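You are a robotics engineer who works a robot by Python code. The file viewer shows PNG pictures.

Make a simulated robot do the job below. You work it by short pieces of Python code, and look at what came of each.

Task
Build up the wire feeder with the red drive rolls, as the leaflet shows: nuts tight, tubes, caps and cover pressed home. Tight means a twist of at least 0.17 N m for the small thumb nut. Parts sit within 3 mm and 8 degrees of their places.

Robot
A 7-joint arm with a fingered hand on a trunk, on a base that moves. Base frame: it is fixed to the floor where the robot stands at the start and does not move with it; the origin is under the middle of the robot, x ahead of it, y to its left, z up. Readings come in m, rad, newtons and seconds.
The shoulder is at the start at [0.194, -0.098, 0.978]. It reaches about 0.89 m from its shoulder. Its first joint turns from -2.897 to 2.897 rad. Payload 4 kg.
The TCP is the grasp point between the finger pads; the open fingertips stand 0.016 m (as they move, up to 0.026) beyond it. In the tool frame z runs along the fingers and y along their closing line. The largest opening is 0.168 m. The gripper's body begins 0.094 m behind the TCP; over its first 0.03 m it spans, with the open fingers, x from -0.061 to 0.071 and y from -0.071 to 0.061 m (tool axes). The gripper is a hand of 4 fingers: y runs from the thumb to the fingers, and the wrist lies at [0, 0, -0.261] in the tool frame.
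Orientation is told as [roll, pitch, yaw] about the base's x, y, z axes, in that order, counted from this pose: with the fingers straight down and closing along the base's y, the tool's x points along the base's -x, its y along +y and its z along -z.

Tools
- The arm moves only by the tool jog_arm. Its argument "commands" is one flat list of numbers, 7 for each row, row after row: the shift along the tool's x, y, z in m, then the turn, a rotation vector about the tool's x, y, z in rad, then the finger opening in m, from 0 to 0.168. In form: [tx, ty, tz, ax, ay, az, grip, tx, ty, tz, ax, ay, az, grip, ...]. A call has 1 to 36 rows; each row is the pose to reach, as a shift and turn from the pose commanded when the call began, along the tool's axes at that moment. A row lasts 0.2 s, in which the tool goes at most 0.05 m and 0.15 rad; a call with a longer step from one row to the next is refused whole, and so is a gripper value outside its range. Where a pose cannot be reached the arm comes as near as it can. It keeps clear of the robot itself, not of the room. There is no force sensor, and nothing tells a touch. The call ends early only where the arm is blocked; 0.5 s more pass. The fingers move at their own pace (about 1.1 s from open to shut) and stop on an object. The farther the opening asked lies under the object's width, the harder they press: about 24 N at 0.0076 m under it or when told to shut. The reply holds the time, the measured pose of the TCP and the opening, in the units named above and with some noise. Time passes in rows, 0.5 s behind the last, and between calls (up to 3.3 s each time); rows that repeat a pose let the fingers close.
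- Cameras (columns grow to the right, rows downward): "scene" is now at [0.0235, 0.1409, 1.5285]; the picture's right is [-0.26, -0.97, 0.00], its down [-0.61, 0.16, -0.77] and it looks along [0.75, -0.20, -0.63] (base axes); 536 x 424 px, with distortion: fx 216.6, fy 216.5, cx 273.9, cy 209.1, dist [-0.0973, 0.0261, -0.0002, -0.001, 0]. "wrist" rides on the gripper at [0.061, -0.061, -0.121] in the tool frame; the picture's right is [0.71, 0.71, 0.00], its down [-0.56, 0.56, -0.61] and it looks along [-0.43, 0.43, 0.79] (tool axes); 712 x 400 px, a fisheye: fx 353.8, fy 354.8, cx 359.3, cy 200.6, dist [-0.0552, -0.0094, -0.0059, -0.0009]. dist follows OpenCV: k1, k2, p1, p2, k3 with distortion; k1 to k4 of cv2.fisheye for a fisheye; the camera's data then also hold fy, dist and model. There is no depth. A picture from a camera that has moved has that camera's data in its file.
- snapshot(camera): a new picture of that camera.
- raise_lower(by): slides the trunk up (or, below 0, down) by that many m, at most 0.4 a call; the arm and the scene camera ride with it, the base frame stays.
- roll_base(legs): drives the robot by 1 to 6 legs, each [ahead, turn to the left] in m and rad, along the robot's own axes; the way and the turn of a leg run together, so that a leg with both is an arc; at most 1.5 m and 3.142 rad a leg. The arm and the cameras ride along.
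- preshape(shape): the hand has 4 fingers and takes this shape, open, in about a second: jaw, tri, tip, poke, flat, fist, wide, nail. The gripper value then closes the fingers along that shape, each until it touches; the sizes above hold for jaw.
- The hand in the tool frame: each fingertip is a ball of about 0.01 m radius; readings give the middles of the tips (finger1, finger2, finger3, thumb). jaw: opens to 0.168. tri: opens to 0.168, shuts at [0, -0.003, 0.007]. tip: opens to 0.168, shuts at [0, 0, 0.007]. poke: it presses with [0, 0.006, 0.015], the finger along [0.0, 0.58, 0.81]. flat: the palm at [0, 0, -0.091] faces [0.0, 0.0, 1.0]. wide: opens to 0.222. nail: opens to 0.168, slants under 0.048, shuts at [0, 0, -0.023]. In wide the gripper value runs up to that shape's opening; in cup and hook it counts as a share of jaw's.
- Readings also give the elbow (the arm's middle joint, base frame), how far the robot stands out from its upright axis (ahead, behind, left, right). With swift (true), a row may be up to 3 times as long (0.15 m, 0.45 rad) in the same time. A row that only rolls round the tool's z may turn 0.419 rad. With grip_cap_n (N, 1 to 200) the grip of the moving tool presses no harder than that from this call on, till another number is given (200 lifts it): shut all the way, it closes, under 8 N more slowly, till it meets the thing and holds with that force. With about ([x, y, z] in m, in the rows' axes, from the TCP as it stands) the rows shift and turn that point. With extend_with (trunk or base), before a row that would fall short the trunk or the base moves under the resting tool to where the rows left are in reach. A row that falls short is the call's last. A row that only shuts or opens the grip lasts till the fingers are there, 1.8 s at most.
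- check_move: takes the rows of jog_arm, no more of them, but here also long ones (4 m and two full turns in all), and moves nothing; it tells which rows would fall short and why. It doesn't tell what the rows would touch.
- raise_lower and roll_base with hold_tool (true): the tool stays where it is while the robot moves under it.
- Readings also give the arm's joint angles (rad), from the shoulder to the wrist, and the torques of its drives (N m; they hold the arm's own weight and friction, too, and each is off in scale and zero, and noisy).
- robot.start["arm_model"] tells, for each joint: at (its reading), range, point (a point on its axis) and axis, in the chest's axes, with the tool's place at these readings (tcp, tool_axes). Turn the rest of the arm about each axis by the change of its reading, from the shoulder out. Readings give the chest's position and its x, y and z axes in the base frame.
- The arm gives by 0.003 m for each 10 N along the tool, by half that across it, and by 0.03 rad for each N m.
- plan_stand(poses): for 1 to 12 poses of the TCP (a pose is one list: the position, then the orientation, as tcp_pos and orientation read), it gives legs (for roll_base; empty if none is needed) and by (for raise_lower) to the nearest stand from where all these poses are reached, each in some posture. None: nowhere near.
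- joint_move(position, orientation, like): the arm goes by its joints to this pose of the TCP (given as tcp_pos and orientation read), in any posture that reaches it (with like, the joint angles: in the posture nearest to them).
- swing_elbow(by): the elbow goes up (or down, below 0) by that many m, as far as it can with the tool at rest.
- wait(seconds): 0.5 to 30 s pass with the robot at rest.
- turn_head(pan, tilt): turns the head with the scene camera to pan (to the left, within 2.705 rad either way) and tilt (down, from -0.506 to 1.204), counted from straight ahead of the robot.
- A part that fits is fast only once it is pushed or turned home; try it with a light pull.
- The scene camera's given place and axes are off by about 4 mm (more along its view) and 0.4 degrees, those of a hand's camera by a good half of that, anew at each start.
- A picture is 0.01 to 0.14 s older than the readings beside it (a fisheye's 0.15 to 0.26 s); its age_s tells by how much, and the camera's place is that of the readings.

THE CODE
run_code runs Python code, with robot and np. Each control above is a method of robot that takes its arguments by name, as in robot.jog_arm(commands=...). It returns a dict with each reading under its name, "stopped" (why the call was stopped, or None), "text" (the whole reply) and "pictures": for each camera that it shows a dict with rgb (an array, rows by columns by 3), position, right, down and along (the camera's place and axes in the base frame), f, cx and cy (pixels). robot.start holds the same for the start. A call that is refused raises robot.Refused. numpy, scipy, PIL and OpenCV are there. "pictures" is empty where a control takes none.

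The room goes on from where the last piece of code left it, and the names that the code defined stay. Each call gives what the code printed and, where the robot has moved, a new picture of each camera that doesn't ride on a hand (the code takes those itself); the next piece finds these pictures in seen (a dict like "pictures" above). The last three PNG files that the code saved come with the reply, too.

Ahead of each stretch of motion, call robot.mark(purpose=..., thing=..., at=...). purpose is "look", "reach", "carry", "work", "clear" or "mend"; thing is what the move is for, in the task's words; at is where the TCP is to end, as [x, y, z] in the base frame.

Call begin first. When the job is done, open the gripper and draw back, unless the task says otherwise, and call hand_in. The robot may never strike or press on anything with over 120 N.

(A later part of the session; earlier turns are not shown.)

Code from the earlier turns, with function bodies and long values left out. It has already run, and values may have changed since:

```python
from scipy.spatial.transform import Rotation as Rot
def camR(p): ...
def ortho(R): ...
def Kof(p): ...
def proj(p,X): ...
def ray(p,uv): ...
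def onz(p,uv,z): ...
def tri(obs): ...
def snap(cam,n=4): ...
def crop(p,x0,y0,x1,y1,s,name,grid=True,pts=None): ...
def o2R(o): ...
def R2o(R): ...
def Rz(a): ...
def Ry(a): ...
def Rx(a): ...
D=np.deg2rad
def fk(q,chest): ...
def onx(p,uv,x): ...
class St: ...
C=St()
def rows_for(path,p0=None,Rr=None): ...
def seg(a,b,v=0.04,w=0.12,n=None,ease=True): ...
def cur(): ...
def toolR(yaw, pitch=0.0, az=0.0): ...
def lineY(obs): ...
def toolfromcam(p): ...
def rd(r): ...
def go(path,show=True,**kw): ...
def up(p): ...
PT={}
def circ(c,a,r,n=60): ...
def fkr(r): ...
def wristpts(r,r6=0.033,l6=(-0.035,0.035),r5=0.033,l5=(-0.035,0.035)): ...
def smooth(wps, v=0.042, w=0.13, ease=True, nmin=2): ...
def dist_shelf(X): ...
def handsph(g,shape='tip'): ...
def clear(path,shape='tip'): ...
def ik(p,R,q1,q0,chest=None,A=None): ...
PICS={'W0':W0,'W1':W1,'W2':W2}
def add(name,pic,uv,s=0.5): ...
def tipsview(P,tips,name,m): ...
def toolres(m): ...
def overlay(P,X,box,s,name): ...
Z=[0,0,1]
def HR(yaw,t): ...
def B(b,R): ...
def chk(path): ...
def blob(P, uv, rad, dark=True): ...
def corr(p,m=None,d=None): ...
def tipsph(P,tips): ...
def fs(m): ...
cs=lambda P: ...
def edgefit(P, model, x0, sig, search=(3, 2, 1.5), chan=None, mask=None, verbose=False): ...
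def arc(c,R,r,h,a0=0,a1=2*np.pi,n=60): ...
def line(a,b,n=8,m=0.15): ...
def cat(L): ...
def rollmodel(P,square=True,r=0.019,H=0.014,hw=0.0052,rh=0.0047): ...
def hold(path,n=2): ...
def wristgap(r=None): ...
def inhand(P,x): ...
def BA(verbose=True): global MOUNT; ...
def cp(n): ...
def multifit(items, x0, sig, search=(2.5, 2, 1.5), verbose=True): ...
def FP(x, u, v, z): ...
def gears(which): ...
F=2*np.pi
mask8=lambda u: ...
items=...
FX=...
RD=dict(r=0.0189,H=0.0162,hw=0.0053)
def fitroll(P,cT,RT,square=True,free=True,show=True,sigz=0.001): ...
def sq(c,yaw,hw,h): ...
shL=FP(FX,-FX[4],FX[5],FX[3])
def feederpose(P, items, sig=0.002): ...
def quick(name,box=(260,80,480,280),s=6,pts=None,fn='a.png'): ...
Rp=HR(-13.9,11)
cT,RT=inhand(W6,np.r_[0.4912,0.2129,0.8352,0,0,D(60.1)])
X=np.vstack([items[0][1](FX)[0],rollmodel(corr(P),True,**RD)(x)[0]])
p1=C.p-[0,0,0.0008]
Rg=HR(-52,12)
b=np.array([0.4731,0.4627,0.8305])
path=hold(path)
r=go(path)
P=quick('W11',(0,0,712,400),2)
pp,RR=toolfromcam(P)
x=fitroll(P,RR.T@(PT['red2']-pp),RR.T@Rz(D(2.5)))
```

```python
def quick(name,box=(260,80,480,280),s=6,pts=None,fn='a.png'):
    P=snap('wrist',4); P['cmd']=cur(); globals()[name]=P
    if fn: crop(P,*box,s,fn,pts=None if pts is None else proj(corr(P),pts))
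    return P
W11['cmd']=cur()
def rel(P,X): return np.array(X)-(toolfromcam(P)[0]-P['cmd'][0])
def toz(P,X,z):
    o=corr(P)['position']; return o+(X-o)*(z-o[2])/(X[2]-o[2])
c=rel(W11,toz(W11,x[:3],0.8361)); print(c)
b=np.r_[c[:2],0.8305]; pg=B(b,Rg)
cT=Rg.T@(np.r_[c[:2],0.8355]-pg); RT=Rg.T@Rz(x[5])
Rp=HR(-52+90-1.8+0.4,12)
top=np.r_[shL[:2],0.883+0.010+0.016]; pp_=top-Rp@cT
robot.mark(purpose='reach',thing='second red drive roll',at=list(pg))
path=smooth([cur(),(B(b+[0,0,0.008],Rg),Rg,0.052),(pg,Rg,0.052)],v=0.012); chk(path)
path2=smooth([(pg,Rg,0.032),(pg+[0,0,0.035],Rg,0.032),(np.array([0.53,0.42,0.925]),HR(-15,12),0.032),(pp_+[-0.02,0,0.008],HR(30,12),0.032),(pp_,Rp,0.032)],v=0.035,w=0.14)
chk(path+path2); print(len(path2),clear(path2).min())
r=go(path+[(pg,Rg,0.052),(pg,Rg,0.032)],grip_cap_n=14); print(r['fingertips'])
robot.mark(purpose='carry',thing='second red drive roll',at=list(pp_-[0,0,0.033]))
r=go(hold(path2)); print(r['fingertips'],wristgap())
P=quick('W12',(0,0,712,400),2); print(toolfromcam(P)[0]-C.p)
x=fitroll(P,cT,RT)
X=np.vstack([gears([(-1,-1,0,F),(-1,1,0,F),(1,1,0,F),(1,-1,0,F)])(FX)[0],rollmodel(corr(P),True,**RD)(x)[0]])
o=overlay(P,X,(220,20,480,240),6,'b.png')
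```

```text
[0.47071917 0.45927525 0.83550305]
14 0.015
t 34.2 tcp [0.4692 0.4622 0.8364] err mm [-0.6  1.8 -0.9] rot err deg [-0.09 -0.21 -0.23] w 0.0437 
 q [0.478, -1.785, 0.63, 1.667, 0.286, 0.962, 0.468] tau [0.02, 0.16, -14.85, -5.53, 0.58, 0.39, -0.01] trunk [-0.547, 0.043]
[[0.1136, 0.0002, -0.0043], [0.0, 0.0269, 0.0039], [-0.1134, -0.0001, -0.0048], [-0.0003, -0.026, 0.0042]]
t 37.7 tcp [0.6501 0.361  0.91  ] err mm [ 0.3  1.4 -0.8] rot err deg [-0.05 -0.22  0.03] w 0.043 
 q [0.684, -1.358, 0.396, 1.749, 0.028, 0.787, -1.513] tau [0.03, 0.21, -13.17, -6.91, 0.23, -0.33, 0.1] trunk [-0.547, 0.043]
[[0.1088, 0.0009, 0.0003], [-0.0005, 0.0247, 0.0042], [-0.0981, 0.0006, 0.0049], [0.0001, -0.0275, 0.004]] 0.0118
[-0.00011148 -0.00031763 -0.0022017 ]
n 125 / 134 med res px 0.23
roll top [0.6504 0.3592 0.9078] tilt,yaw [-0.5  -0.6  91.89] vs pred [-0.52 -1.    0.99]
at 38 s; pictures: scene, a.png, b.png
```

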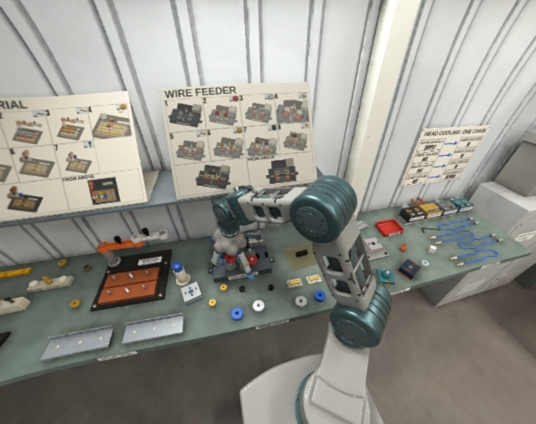

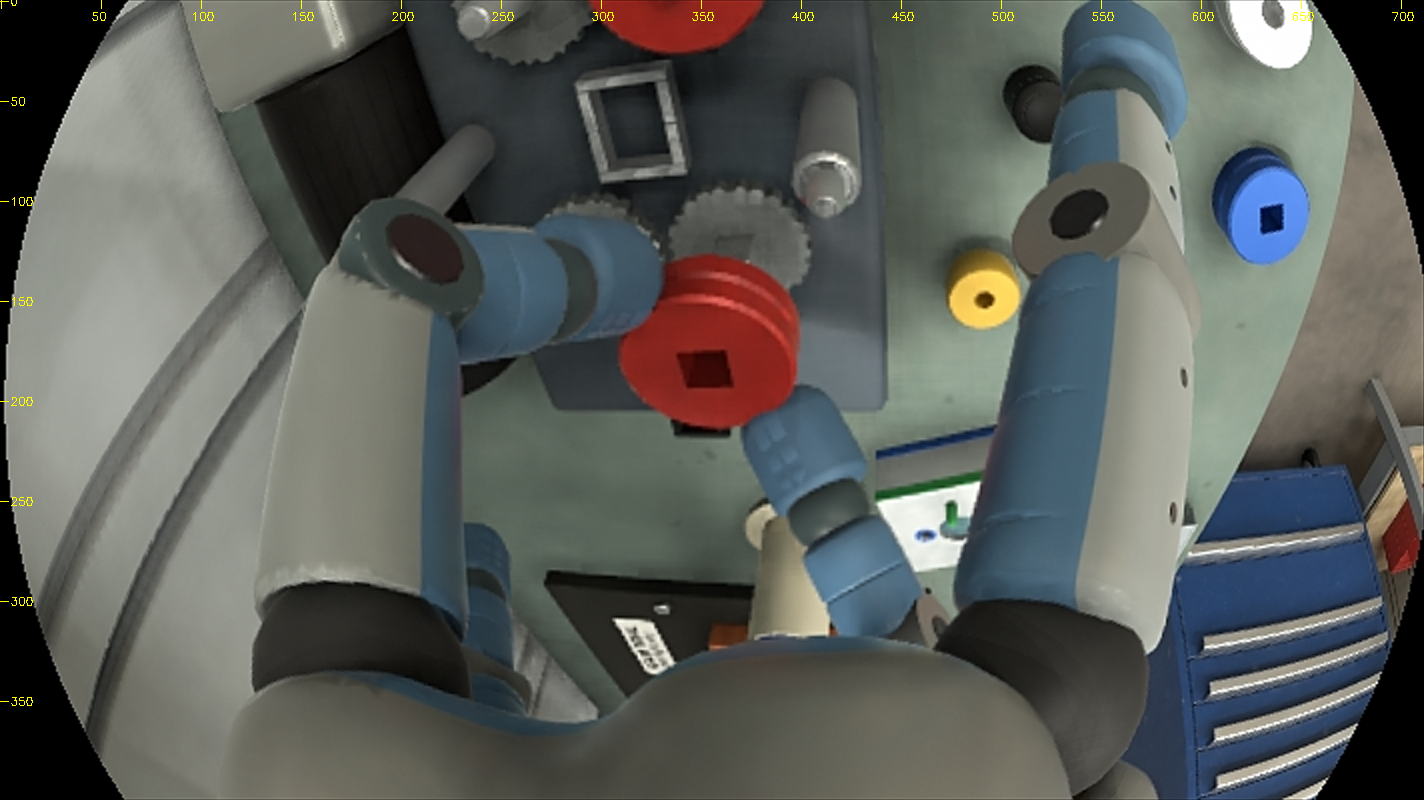

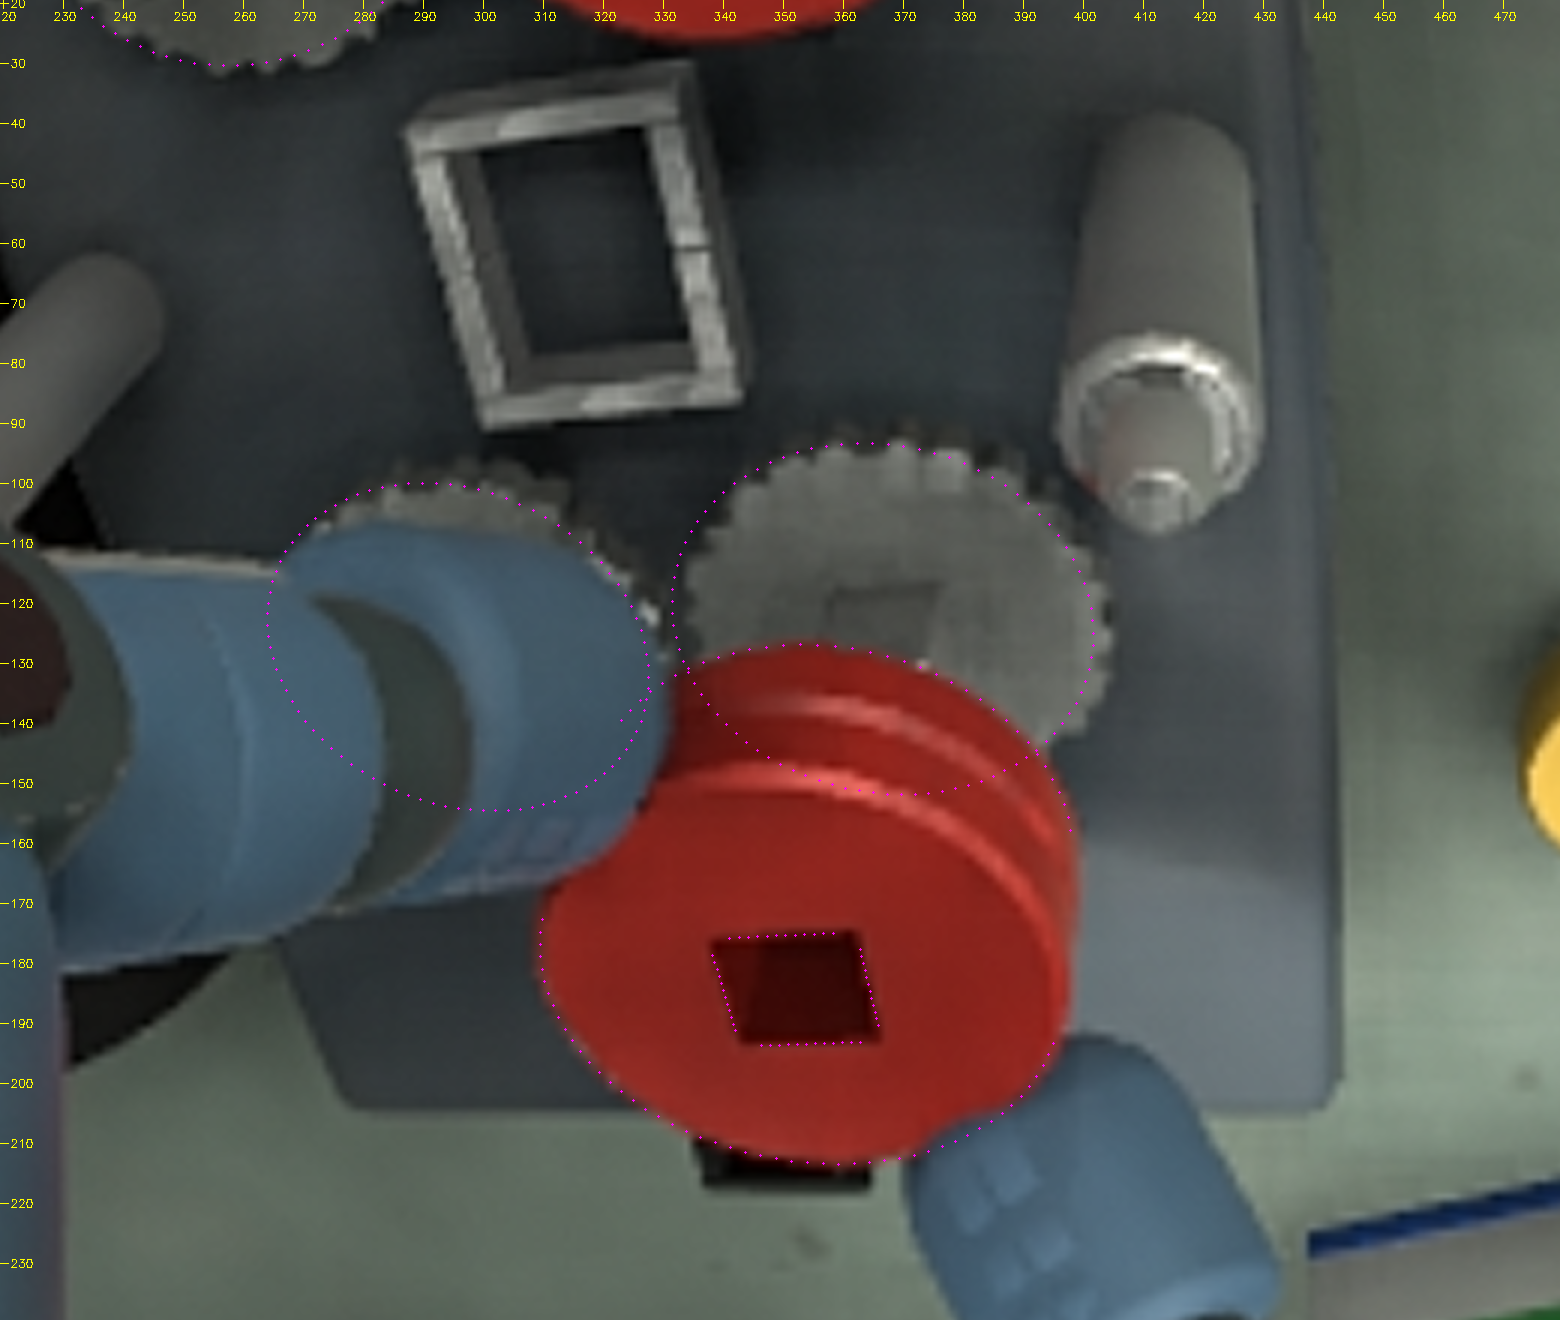

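```python
PICS['W12']=W12; PICS['W11']=W11
for k,uv,s in [('postF',(412.5,103.5),.5),('postFsh',(413,91),.5),('sock1',(332.8,34.3),.5),('sock2',(343.3,86.5),.5),('sock3',(299.7,91.5),.5),('sock4',(286.3,40.8),.5),('pinR',(235.5,10.5),1.)]: add(k,'W12',uv,s)
for k,uv,rad,pn in [('nut1',(491.5,149.7),8,'W12'),('blue2',(635.5,108.5),11,'W12'),('nut2',(320.8,224.3),8,'W11'),('nut1',(283.7,266.5),7,'W11'),('white2',(120.5,175.5),8,'W11'),('red2',(351,148.5),18,'W11'),('blue1',(31.5,176),5,'W11')]:
    u=blob(PICS[pn],uv,rad); print(k,pn,u.round(1),proj(corr(PICS[pn]),PT[k]).round(1)); add(k,pn,u,0.4)
BA()
mask12=lambda u: (np.hypot(u[:,0]-354,(u[:,1]-171)*1.05)>50)&(u[:,0]>333)&~((u[:,0]>394)&(u[:,1]<112))|((u[:,1]<105)&(u[:,1]>90)&(u[:,0]<325))|((u[:,1]<34)&(u[:,1]>3)&(u[:,0]<290)&(u[:,0]>243))
items=[(cp('W8'),gears([(-1,-1,0,F),(-1,1,0,F),(1,1,0,F)]),mask8),(cp('W12'),gears([(-1,1,0,F),(1,-1,0,F),(1,1,0,F)]),mask12),(cp('W1'),gears([(-1,-1,0,F),(-1,1,0,F),(1,1,0,F),(1,-1,0,F)]),None),(cp('W2'),gears([(-1,-1,0,F),(-1,1,1.5,4.2)]),lambda u:u[:,1]<322),(cp('W0'),gears([(-1,-1,0,F),(1,1,0,F),(1,-1,0,F)]),None)]
FX,sd=multifit(items,FX,np.array([.003,.003,.02,.004,.001,.001,.002])); print(FX.round(4),np.rad2deg(FX[2]))
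shR=FP(FX,-FX[4],-FX[5],FX[3]); shL=FP(FX,-FX[4],FX[5],FX[3]); print(shR,shL)
x=fitroll('W12',cT,RT)
X=np.vstack([items[1][1](FX)[0],sq(shL,FX[2],0.005,0),rollmodel(cp('W12'),True,**RD)(x)[0],circ(shR+[0,0,0.0158],Z,0.0188)])
o=crop(W12,220,0,480,220,6,'b.png',pts=proj(cp('W12'),X))
```

```text
nut1 W12 [491.9 149.6] [[490.4 149.3]]
blue2 W12 [635.4 109. ] [[634.3 108.2]]
nut2 W11 [320.9 224.5] [[324.3 225.2]]
nut1 W11 [283.9 266.5] [[286.4 266.3]]
white2 W11 [120.6 175.4] [[121.9 176.6]]
red2 W11 [351.5 148.3] [[356.2 149.8]]
blue1 W11 [ 31.3 176.7] [[ 29.4 176.5]]
mount [ 1.98 -0.31 -1.77  0.03  4.47 -4.47] sd [0.27 0.63 0.67 1.34 1.07 1.18] rms 0.72 [ 0.8  1.5 -0.7  1.6  0.6 -0.7 -0.6 -0.6  0.3  0.1 -0.  -0.2 -2.1]
fl_top [0.612  0.4268 0.8523] [1.1 1.1 1.4]
fl_bot [0.6111 0.4273 0.8215] [1.2 1.2 1.7]
shaftR [0.6503 0.2807 0.8833] [1.2 0.7 1.3]
shaftL [0.6492 0.3596 0.8833] [0.8 0.9 1.3]
pinR [0.6903 0.2808 0.8857] [0.9 0.6 1.3]
pinL [0.6886 0.36   0.8857] [1.2 0.9 1.3]
postF [0.6224 0.3197 0.9092] [0.4 0.5 1. ]
postB [0.7166 0.3204 0.9092] [1.  0.6 1. ]
sock1 [0.6585 0.3063 0.8632] [0.5 0.4 1. ]
sock2 [0.6584 0.3346 0.8632] [0.5 0.5 1. ]
sock3 [0.6814 0.3354 0.8631] [0.6 0.5 1. ]
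sock4 [0.6815 0.3062 0.8632] [0.6 0.4 1. ]
nut1 [0.5777 0.3951 0.8365] [0.4 0.4 0.9]
nut2 [0.5276 0.4347 0.8366] [0.4 0.4 0.9]
red2 [0.4718 0.4612 0.8357] [0.4 0.4 0.9]
blue2 [0.4743 0.3564 0.8357] [0.4 0.4 0.9]
white2 [0.4864 0.2837 0.8357] [0.4 0.4 0.9]
lab1 [0.6108 0.2653 0.8288] [0.6 0.4 1.1]
lab2 [0.6114 0.2652 0.8486] [0.5 0.4 1.1]
lab3 [0.6096 0.3753 0.8288] [0.7 0.7 1.1]
lab4 [0.6095 0.3752 0.8486] [0.7 0.7 1.1]
red1 [0.4904 0.2138 0.8357] [0.5 0.4 0.9]
fr_top [0.6149 0.2125 0.8523] [1.6 0.6 1.4]
fr_bot [0.6145 0.2122 0.8215] [1.7 0.6 1.7]
blue1 [0.478  0.0691 0.8357] [0.6 0.6 0.9]
postFsh [0.6225 0.3195 0.9   ] [0.4 0.5 1. ]
postBsh [0.7166 0.3204 0.9   ] [0.9 0.6 1. ]
W0 [ 0.12 -0.38 -0.   -0.83 -0.44 -0.26]
W1 [-0.3   0.9  -0.01  0.85  0.42  3.9 ]
W2 [ 0.19 -0.45  1.32  0.34 -1.86 -3.49]
W3 [ 0.76  1.08  1.13 -3.49 -1.85  8.83]
W6 [ 0.64  0.22  0.4   1.49 -0.64 -0.99]
W8 [-0.84 -0.59 -0.8  -0.16  0.17  0.05]
W12 [ 0.07 -0.17  0.03 -0.11  0.05  0.02]
W11 [ 0.04  0.44  0.11 -0.7   0.42 -0.97]
 res nut1 W6 [-1.2  2. ]
 res blue1 W11 [-1.4 -0.4]
n [155, 80, 352, 117, 237] med 0.27999999999999997
[0.6703 0.3202 0.012  0.8602 0.0203 0.0396 0.0188] 0.6847579234499124
[0.65045884 0.28035066 0.86021097] [0.64951138 0.35962392 0.86021097]
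n 125 / 134 med res px 0.21
roll top [0.6502 0.3586 0.9082] tilt,yaw [-0.7  -0.67 91.91] vs pred [-0.73 -1.61  1.41]
at 38 s; pictures: b.png
```

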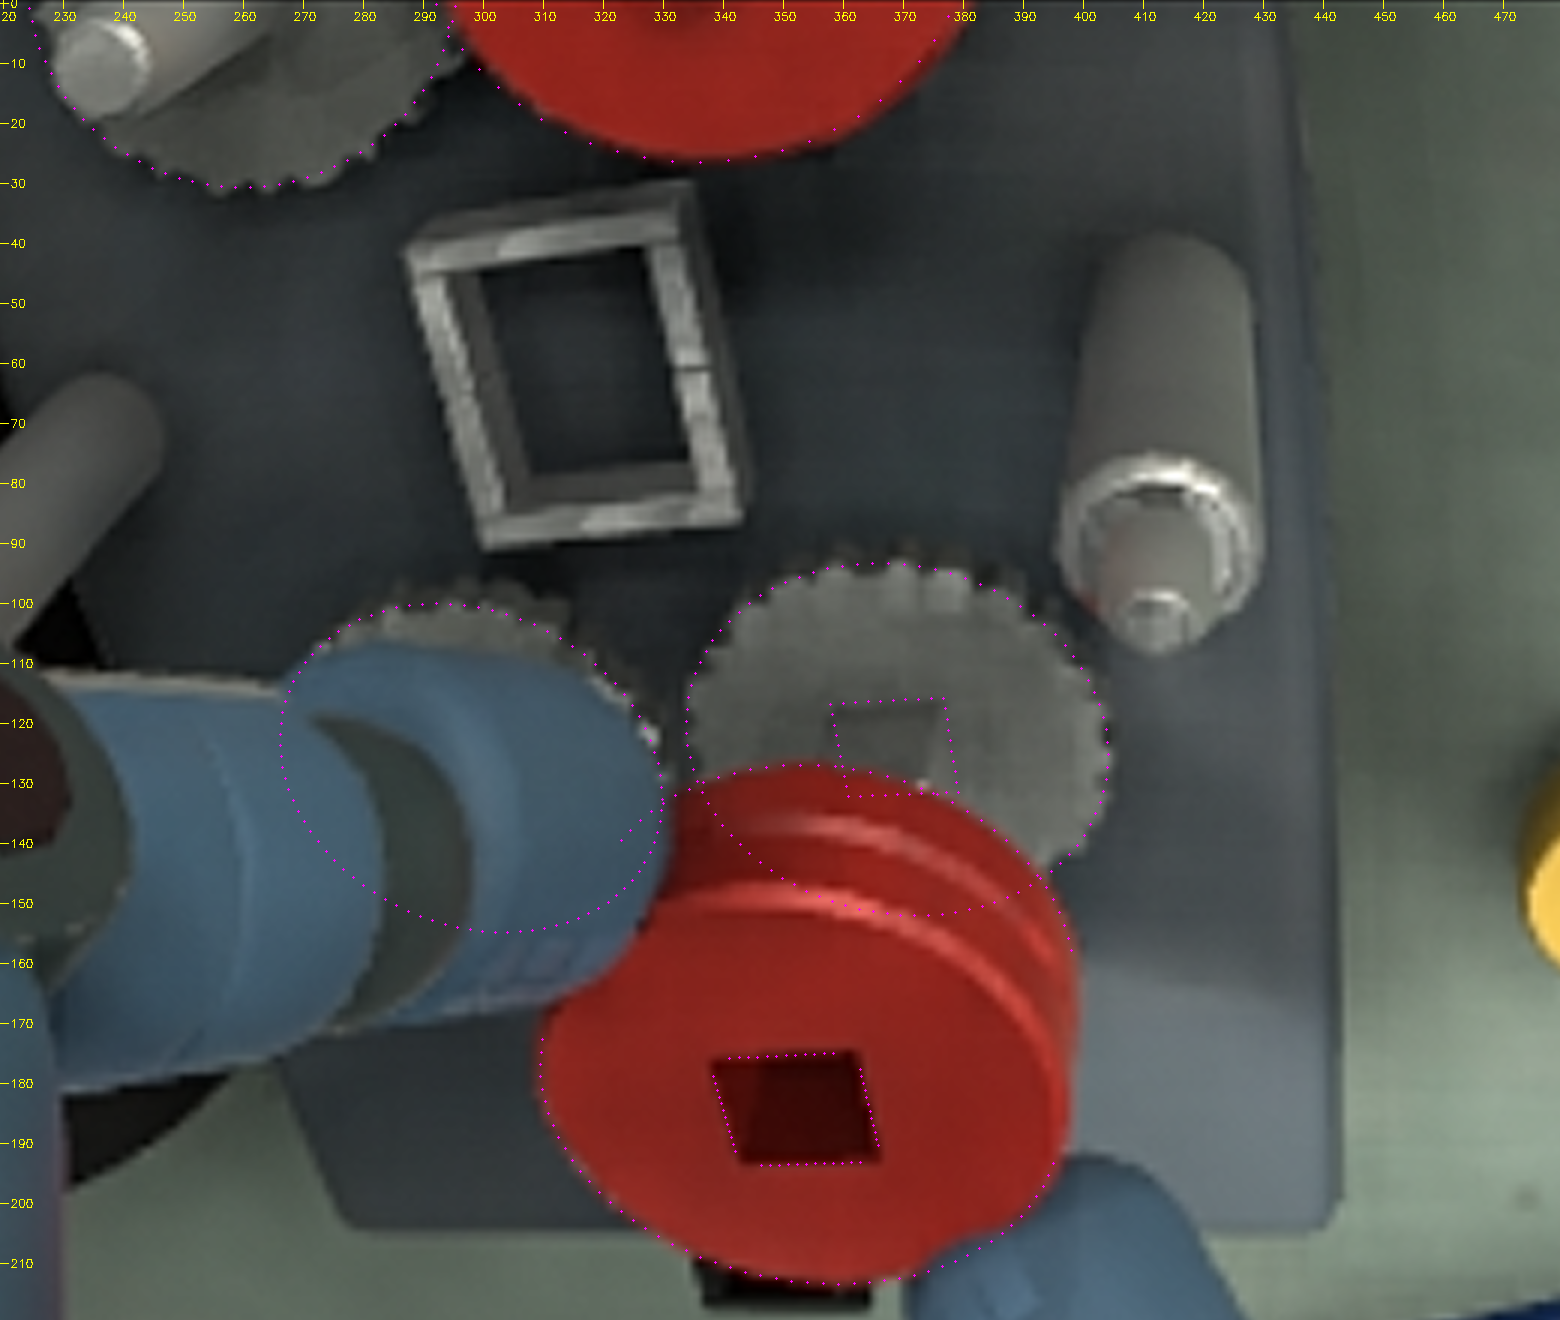

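```python
def about(pose,c,Rw):
    p,R,g=pose; return (c+Rw@(p-c),Rw@R,g)
p1,Rp,_=about(cur(),C.p+C.R@cT,Rz(D(-1.3))); p1=p1+[-0.0008,0.0004,0]
path=[(p1-[0,0,dz],Rp,0.032) for dz in(0.002,0.008,0.013,0.0165,0.019,0.022,0.0255,0.029)]
chk(path)
r=go(hold(path,1)); print(r['fingertips'],wristgap())
P=quick('W13',fn=None); print(toolfromcam(P)[0]-C.p)
x=fitroll(P,cT,RT)
X=np.vstack([gears([(-1,-1,0,F),(-1,1,0,F),(1,1,0,F),(1,-1,0,F)])(FX)[0],rollmodel(corr(P),True,**RD)(x)[0]])
o=overlay(P,X,(220,20,480,240),6,'b.png')
```

```text
t 39.6 tcp [0.6485 0.3604 0.8831] err mm [-0.5  0.4  1.3] rot err deg [ 0.07 -0.2   0.04] w 0.0411 
 q [0.742, -1.428, 0.476, 1.738, 0.035, 0.717, -1.482] tau [1.62, 0.65, -13.28, -5.47, 0.49, 0.08, 0.06] trunk [-0.547, 0.043]
[[0.1087, -0.0002, -0.0002], [-0.0005, 0.0247, 0.0042], [-0.0981, 0.0006, 0.0049], [-0.0004, -0.0262, 0.0047]] 0.0173
[-0.00073778  0.00115056 -0.00083153]
n 123 / 134 med res px 0.2
roll top [0.6487 0.3606 0.8801] tilt,yaw [ 1.41 -1.   89.54] vs pred [-0.75 -1.41  0.97]
at 40 s; pictures: scene, b.png
```

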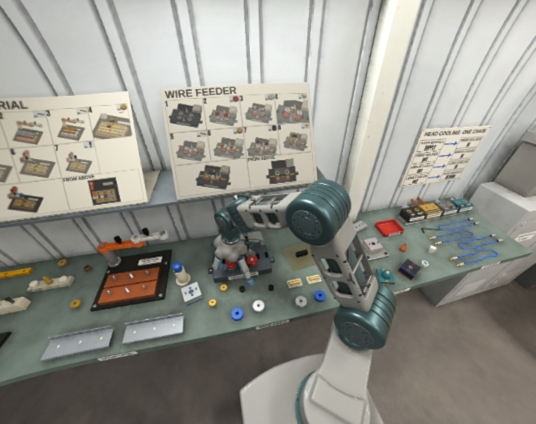

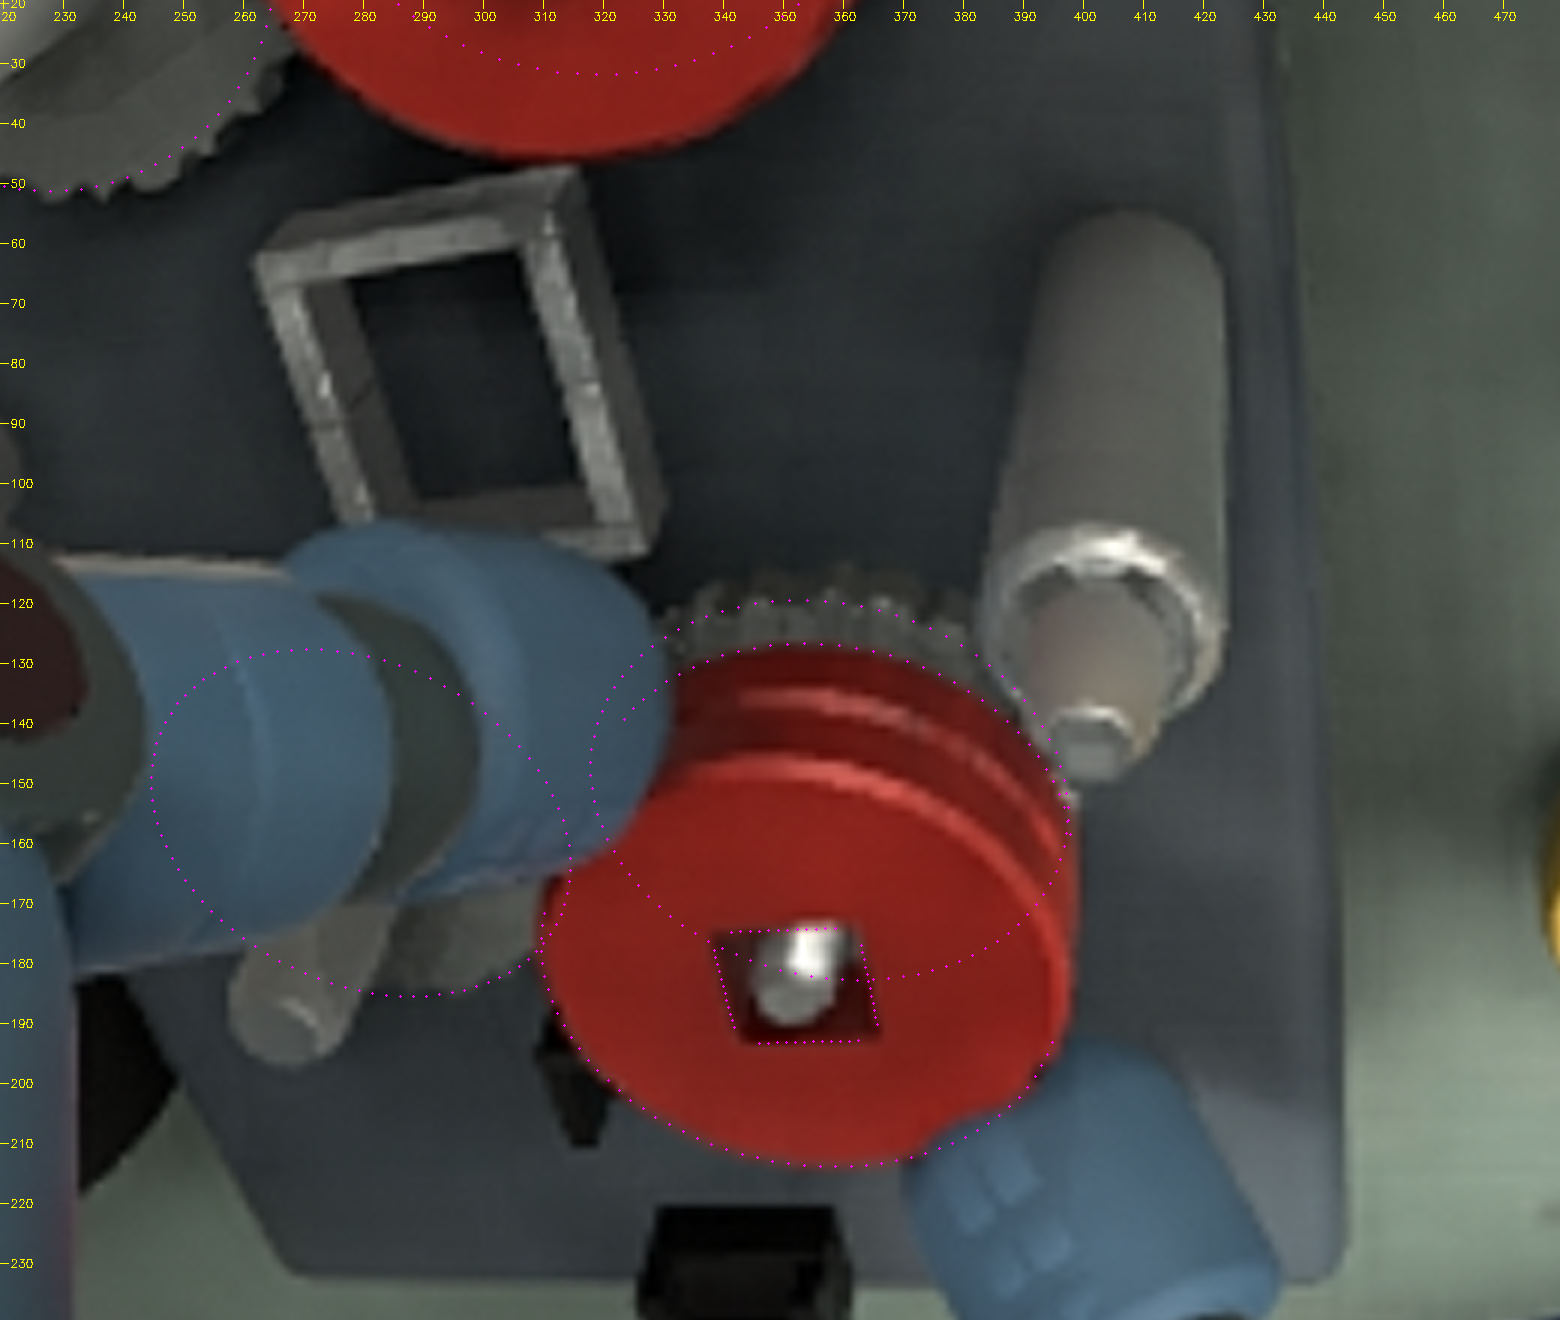

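```python
p1=C.p-[0,0,0.0025]
r=go([(p1,Rp,0.032)]*2+[(p1,Rp,0.047)],show=False)
robot.mark(purpose='clear',thing='second red drive roll',at=list(p1+[0,0,0.05]))
print(r['fingertips'],r['width'])
Rg=HR(-10,18.5); b=np.array([0.4864,0.2837,0.8308])
path=[cur()]+smooth([cur(),(p1+[-0.002,0,0.025],Rp,0.047),(p1+[-0.02,-0.005,0.058],HR(30,13),0.049),(np.array([0.54,0.31,0.925]),HR(5,17),0.05),(B(b+[0,0,0.022],Rg),Rg,0.05)],v=0.035)
path=hold(path); chk(path); print(len(path),clear(path).min())
go(path[:4],show=False) if False else None
robot.mark(purpose='reach',thing='pressure roll',at=list(B(b,Rg)))
r=go(path); print(r['fingertips'])
P=quick('W14',(0,0,712,400),2)
pp,RR=toolfromcam(P); print(pp-C.p)
x=fitroll(P,RR.T@(PT['white2']-pp),RR.T,square=False)
o=overlay(P,rollmodel(corr(P),False,**RD)(x)[0],(280,80,440,240),6,'b.png')
```

```text
[[0.1087, -0.0002, -0.0002], [-0.0005, 0.0282, 0.005], [-0.0981, 0.0006, 0.0049], [0.0005, -0.0283, 0.0048]] 0.0459
12 0.018
t 43.2 tcp [0.483  0.2847 0.8592] err mm [-1.2  0.6 -0.2] rot err deg [-0.06 -0.05  0.07] w 0.0497 
 q [0.883, -2.073, 0.185, 2.33, 0.375, 0.539, -0.372] tau [0.34, 0.24, -8.5, -4.53, 0.71, -0.14, 0.07] trunk [-0.547, 0.043]
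[[0.1234, -0.0004, -0.0134], [0.0006, 0.0343, 0.007], [-0.1242, -0.0002, -0.0135], [-0.0002, -0.0337, 0.0068]]
[-4.48774702e-04 -3.04607596e-04 -5.98972758e-05]
n 108 / 126 med res px 0.25
roll top [0.4847 0.2834 0.836 ] tilt,yaw [-0.79 -1.34 -0.4 ] vs pred [-1.68 -0.33  0.33]
at 43 s; pictures: scene, a.png, b.png
```

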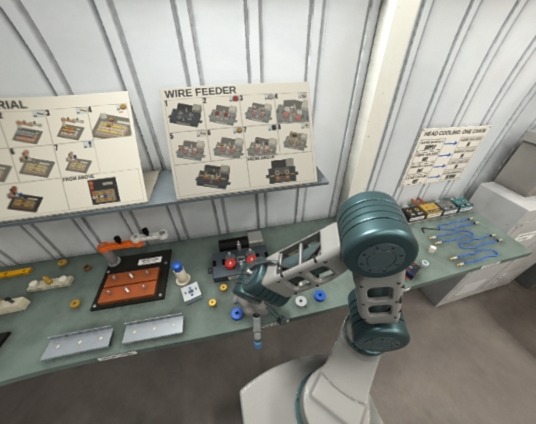

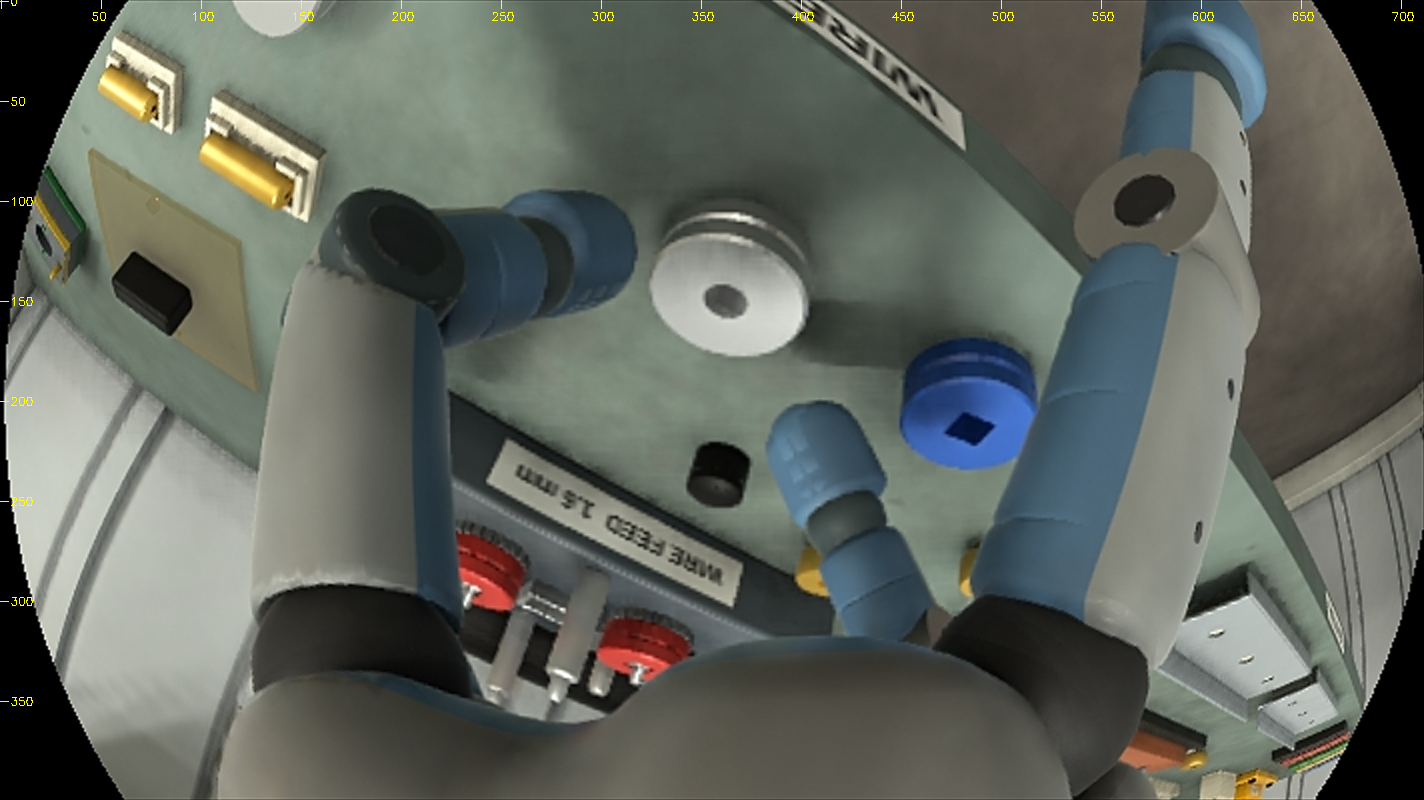

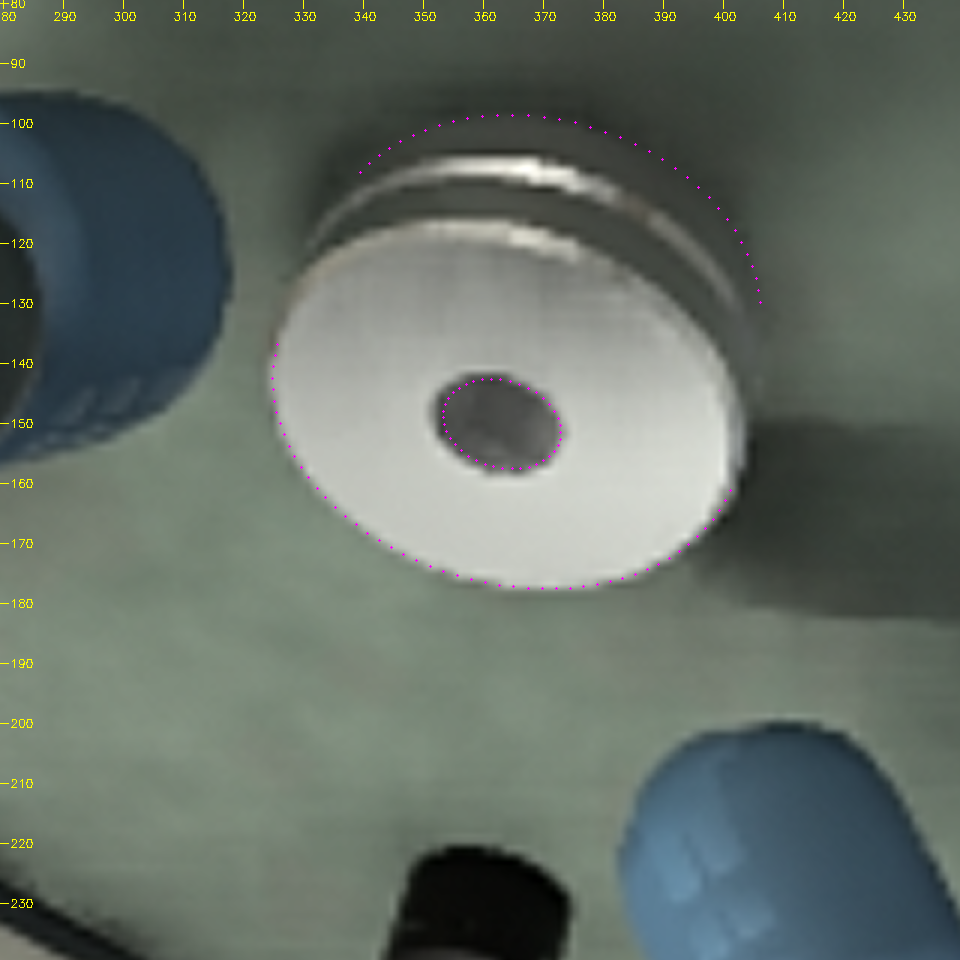

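```python
RW=dict(r=0.0188,rh=0.0052)
def whitemodel(P,r=None,rh=None):
    cam=P['position']; r=RW['r'] if r is None else r; rh=RW['rh'] if rh is None else rh
    def model(x):
        c=x[:3]; R=Rot.from_rotvec([x[3],x[4],0]).as_matrix()
        v=R.T@(cam-c); a=np.arctan2(v[1],v[0])
        return cat([arc(c,R,r,-0.0003,a+1.5,a+2*np.pi-1.5,50),arc(c,R,r,-0.0009,a-1.3,a+1.3,40),arc(c,R,rh,0,n=40)])
    return model
for P in (cp('W2'),cp('W3'),W14):
    y,sd=edgefit(P,lambda y: whitemodel(P,y[2],y[3])(np.r_[y[0],y[1],0.8357,0,0]),np.r_[PT['white2'][:2]-([0.001,0] if P is W14 else 0),0.0188,0.0052],np.array([.003,.003,.001,.001]),verbose=True); print(y.round(5))
RW=dict(r=y[2],rh=y[3])
def fitwhite(P,cT,RT,show=True):
    pp,RR=toolfromcam(PICS[P]) if isinstance(P,str) else toolfromcam(P)
    q=cp(P) if isinstance(P,str) else P
    c=pp+RR@cT; R=RR@RT; rv=np.cross([0,0,1],R[:,2]); x0=np.r_[c,rv[0],rv[1]]
    x,sd=edgefit(q,whitemodel(q),x0,np.array([.002,.002,.002,.1,.1]),verbose=show)
    if show: print('white top',x[:3].round(4),'tilt',np.rad2deg(x[3:]).round(2),'vs pred',((x-x0)[:3]*1000).round(2))
    return x
c=rel(W14,np.r_[y[:2],0.8357]); print(c)
pinL=FP(FX,FX[4],FX[5],FX[3]); pinR=FP(FX,FX[4],-FX[5],FX[3]); print(pinL,pinR)
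b=np.r_[c[:2],0.8308]; pg=B(b,Rg)
cT=Rg.T@(c-pg); RT=Rg.T
Rp=HR(-10,18.5)
top=np.r_[pinL[:2],0.886+0.007+0.016]; pp_=top-Rp@cT
robot.mark(purpose='reach',thing='pressure roll',at=list(pg))
path=smooth([cur(),(B(b+[0,0,0.008],Rg),Rg,0.05),(pg,Rg,0.05)],v=0.012)
path2=smooth([(pg,Rg,0.03),(pg+[0,0,0.035],Rg,0.03),(np.array([0.56,0.325,0.925]),Rp,0.03),(pp_+[-0.035,0.002,0.016],Rp,0.03),(pp_,Rp,0.03)],v=0.035,w=0.14)
chk(path+path2); print(len(path2),clear(path2))
r=go(path+[(pg,Rg,0.05),(pg,Rg,0.03)],grip_cap_n=8); print(r['fingertips'])
robot.mark(purpose='carry',thing='pressure roll',at=list(pp_-[0,0,0.031]))
r=go(hold(path2)); print(r['fingertips'],wristgap())
P=quick('W15',(0,0,712,400),2); print(toolfromcam(P)[0]-C.p)
x=fitwhite(P,cT,RT)
X=np.vstack([gears([(1,1,0,F),(1,-1,0,F)])(FX)[0],whitemodel(corr(P))(x)[0],circ(shR+[0,0,0.0158],Z,0.0188),circ(shL+[0,0,0.0158],Z,0.0188)])
o=overlay(P,X,(220,20,480,240),6,'b.png')
```

```text
n 130 / 130 med res px 0.2
[0.4864  0.28393 0.01889 0.00514]
n 108 / 130 med res px 0.19
[0.4868  0.28385 0.01853 0.00528]
n 127 / 130 med res px 0.29
[0.48498 0.28306 0.01916 0.00512]
[0.48543064 0.28336228 0.8357599 ]
[0.69020821 0.36011032 0.86021097] [0.69115568 0.28083707 0.86021097]
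10 [0.225 0.206 0.177 0.149 0.123 0.101 0.081 0.056 0.026 0.015]
t 45.0 tcp [0.4823 0.2829 0.8365] err mm [-0.9 -0.8 -0.9] rot err deg [-0.12 -0.04  0.17] w 0.0415 
 q [0.878, -2.07, 0.251, 2.351, 0.36, 0.461, -0.335] tau [0.23, 0.07, -8.99, -4.06, 0.64, -0.13, 0.03] trunk [-0.547, 0.043]
[[0.1141, 0.0001, -0.0041], [-0.0004, 0.0261, 0.0051], [-0.114, 0.0003, -0.0036], [0.0004, -0.0273, 0.0054]]
t 47.6 tcp [0.6876 0.3605 0.9101] err mm [-0.4  0.  -0.6] rot err deg [-0.1   0.07  0.22] w 0.0408 
 q [0.649, -1.468, 0.529, 1.599, 0.405, 0.803, -0.859] tau [0.62, -0.26, -15.07, -6.32, 0.56, -0.45, 0.09] trunk [-0.547, 0.043]
[[0.099, 0.0006, 0.0051], [-0.0004, 0.0261, 0.0051], [-0.0977, -0.0003, 0.0056], [0.0004, -0.0273, 0.0054]] 0.0132
[-0.0006055  -0.00039942 -0.00239997]
n 120 / 130 med res px 0.23
white top [0.6912 0.3593 0.9061] tilt [-0.64 -0.64] vs pred [ 1.63 -0.41 -0.49]
at 48 s; pictures: scene, a.png, b.png
```

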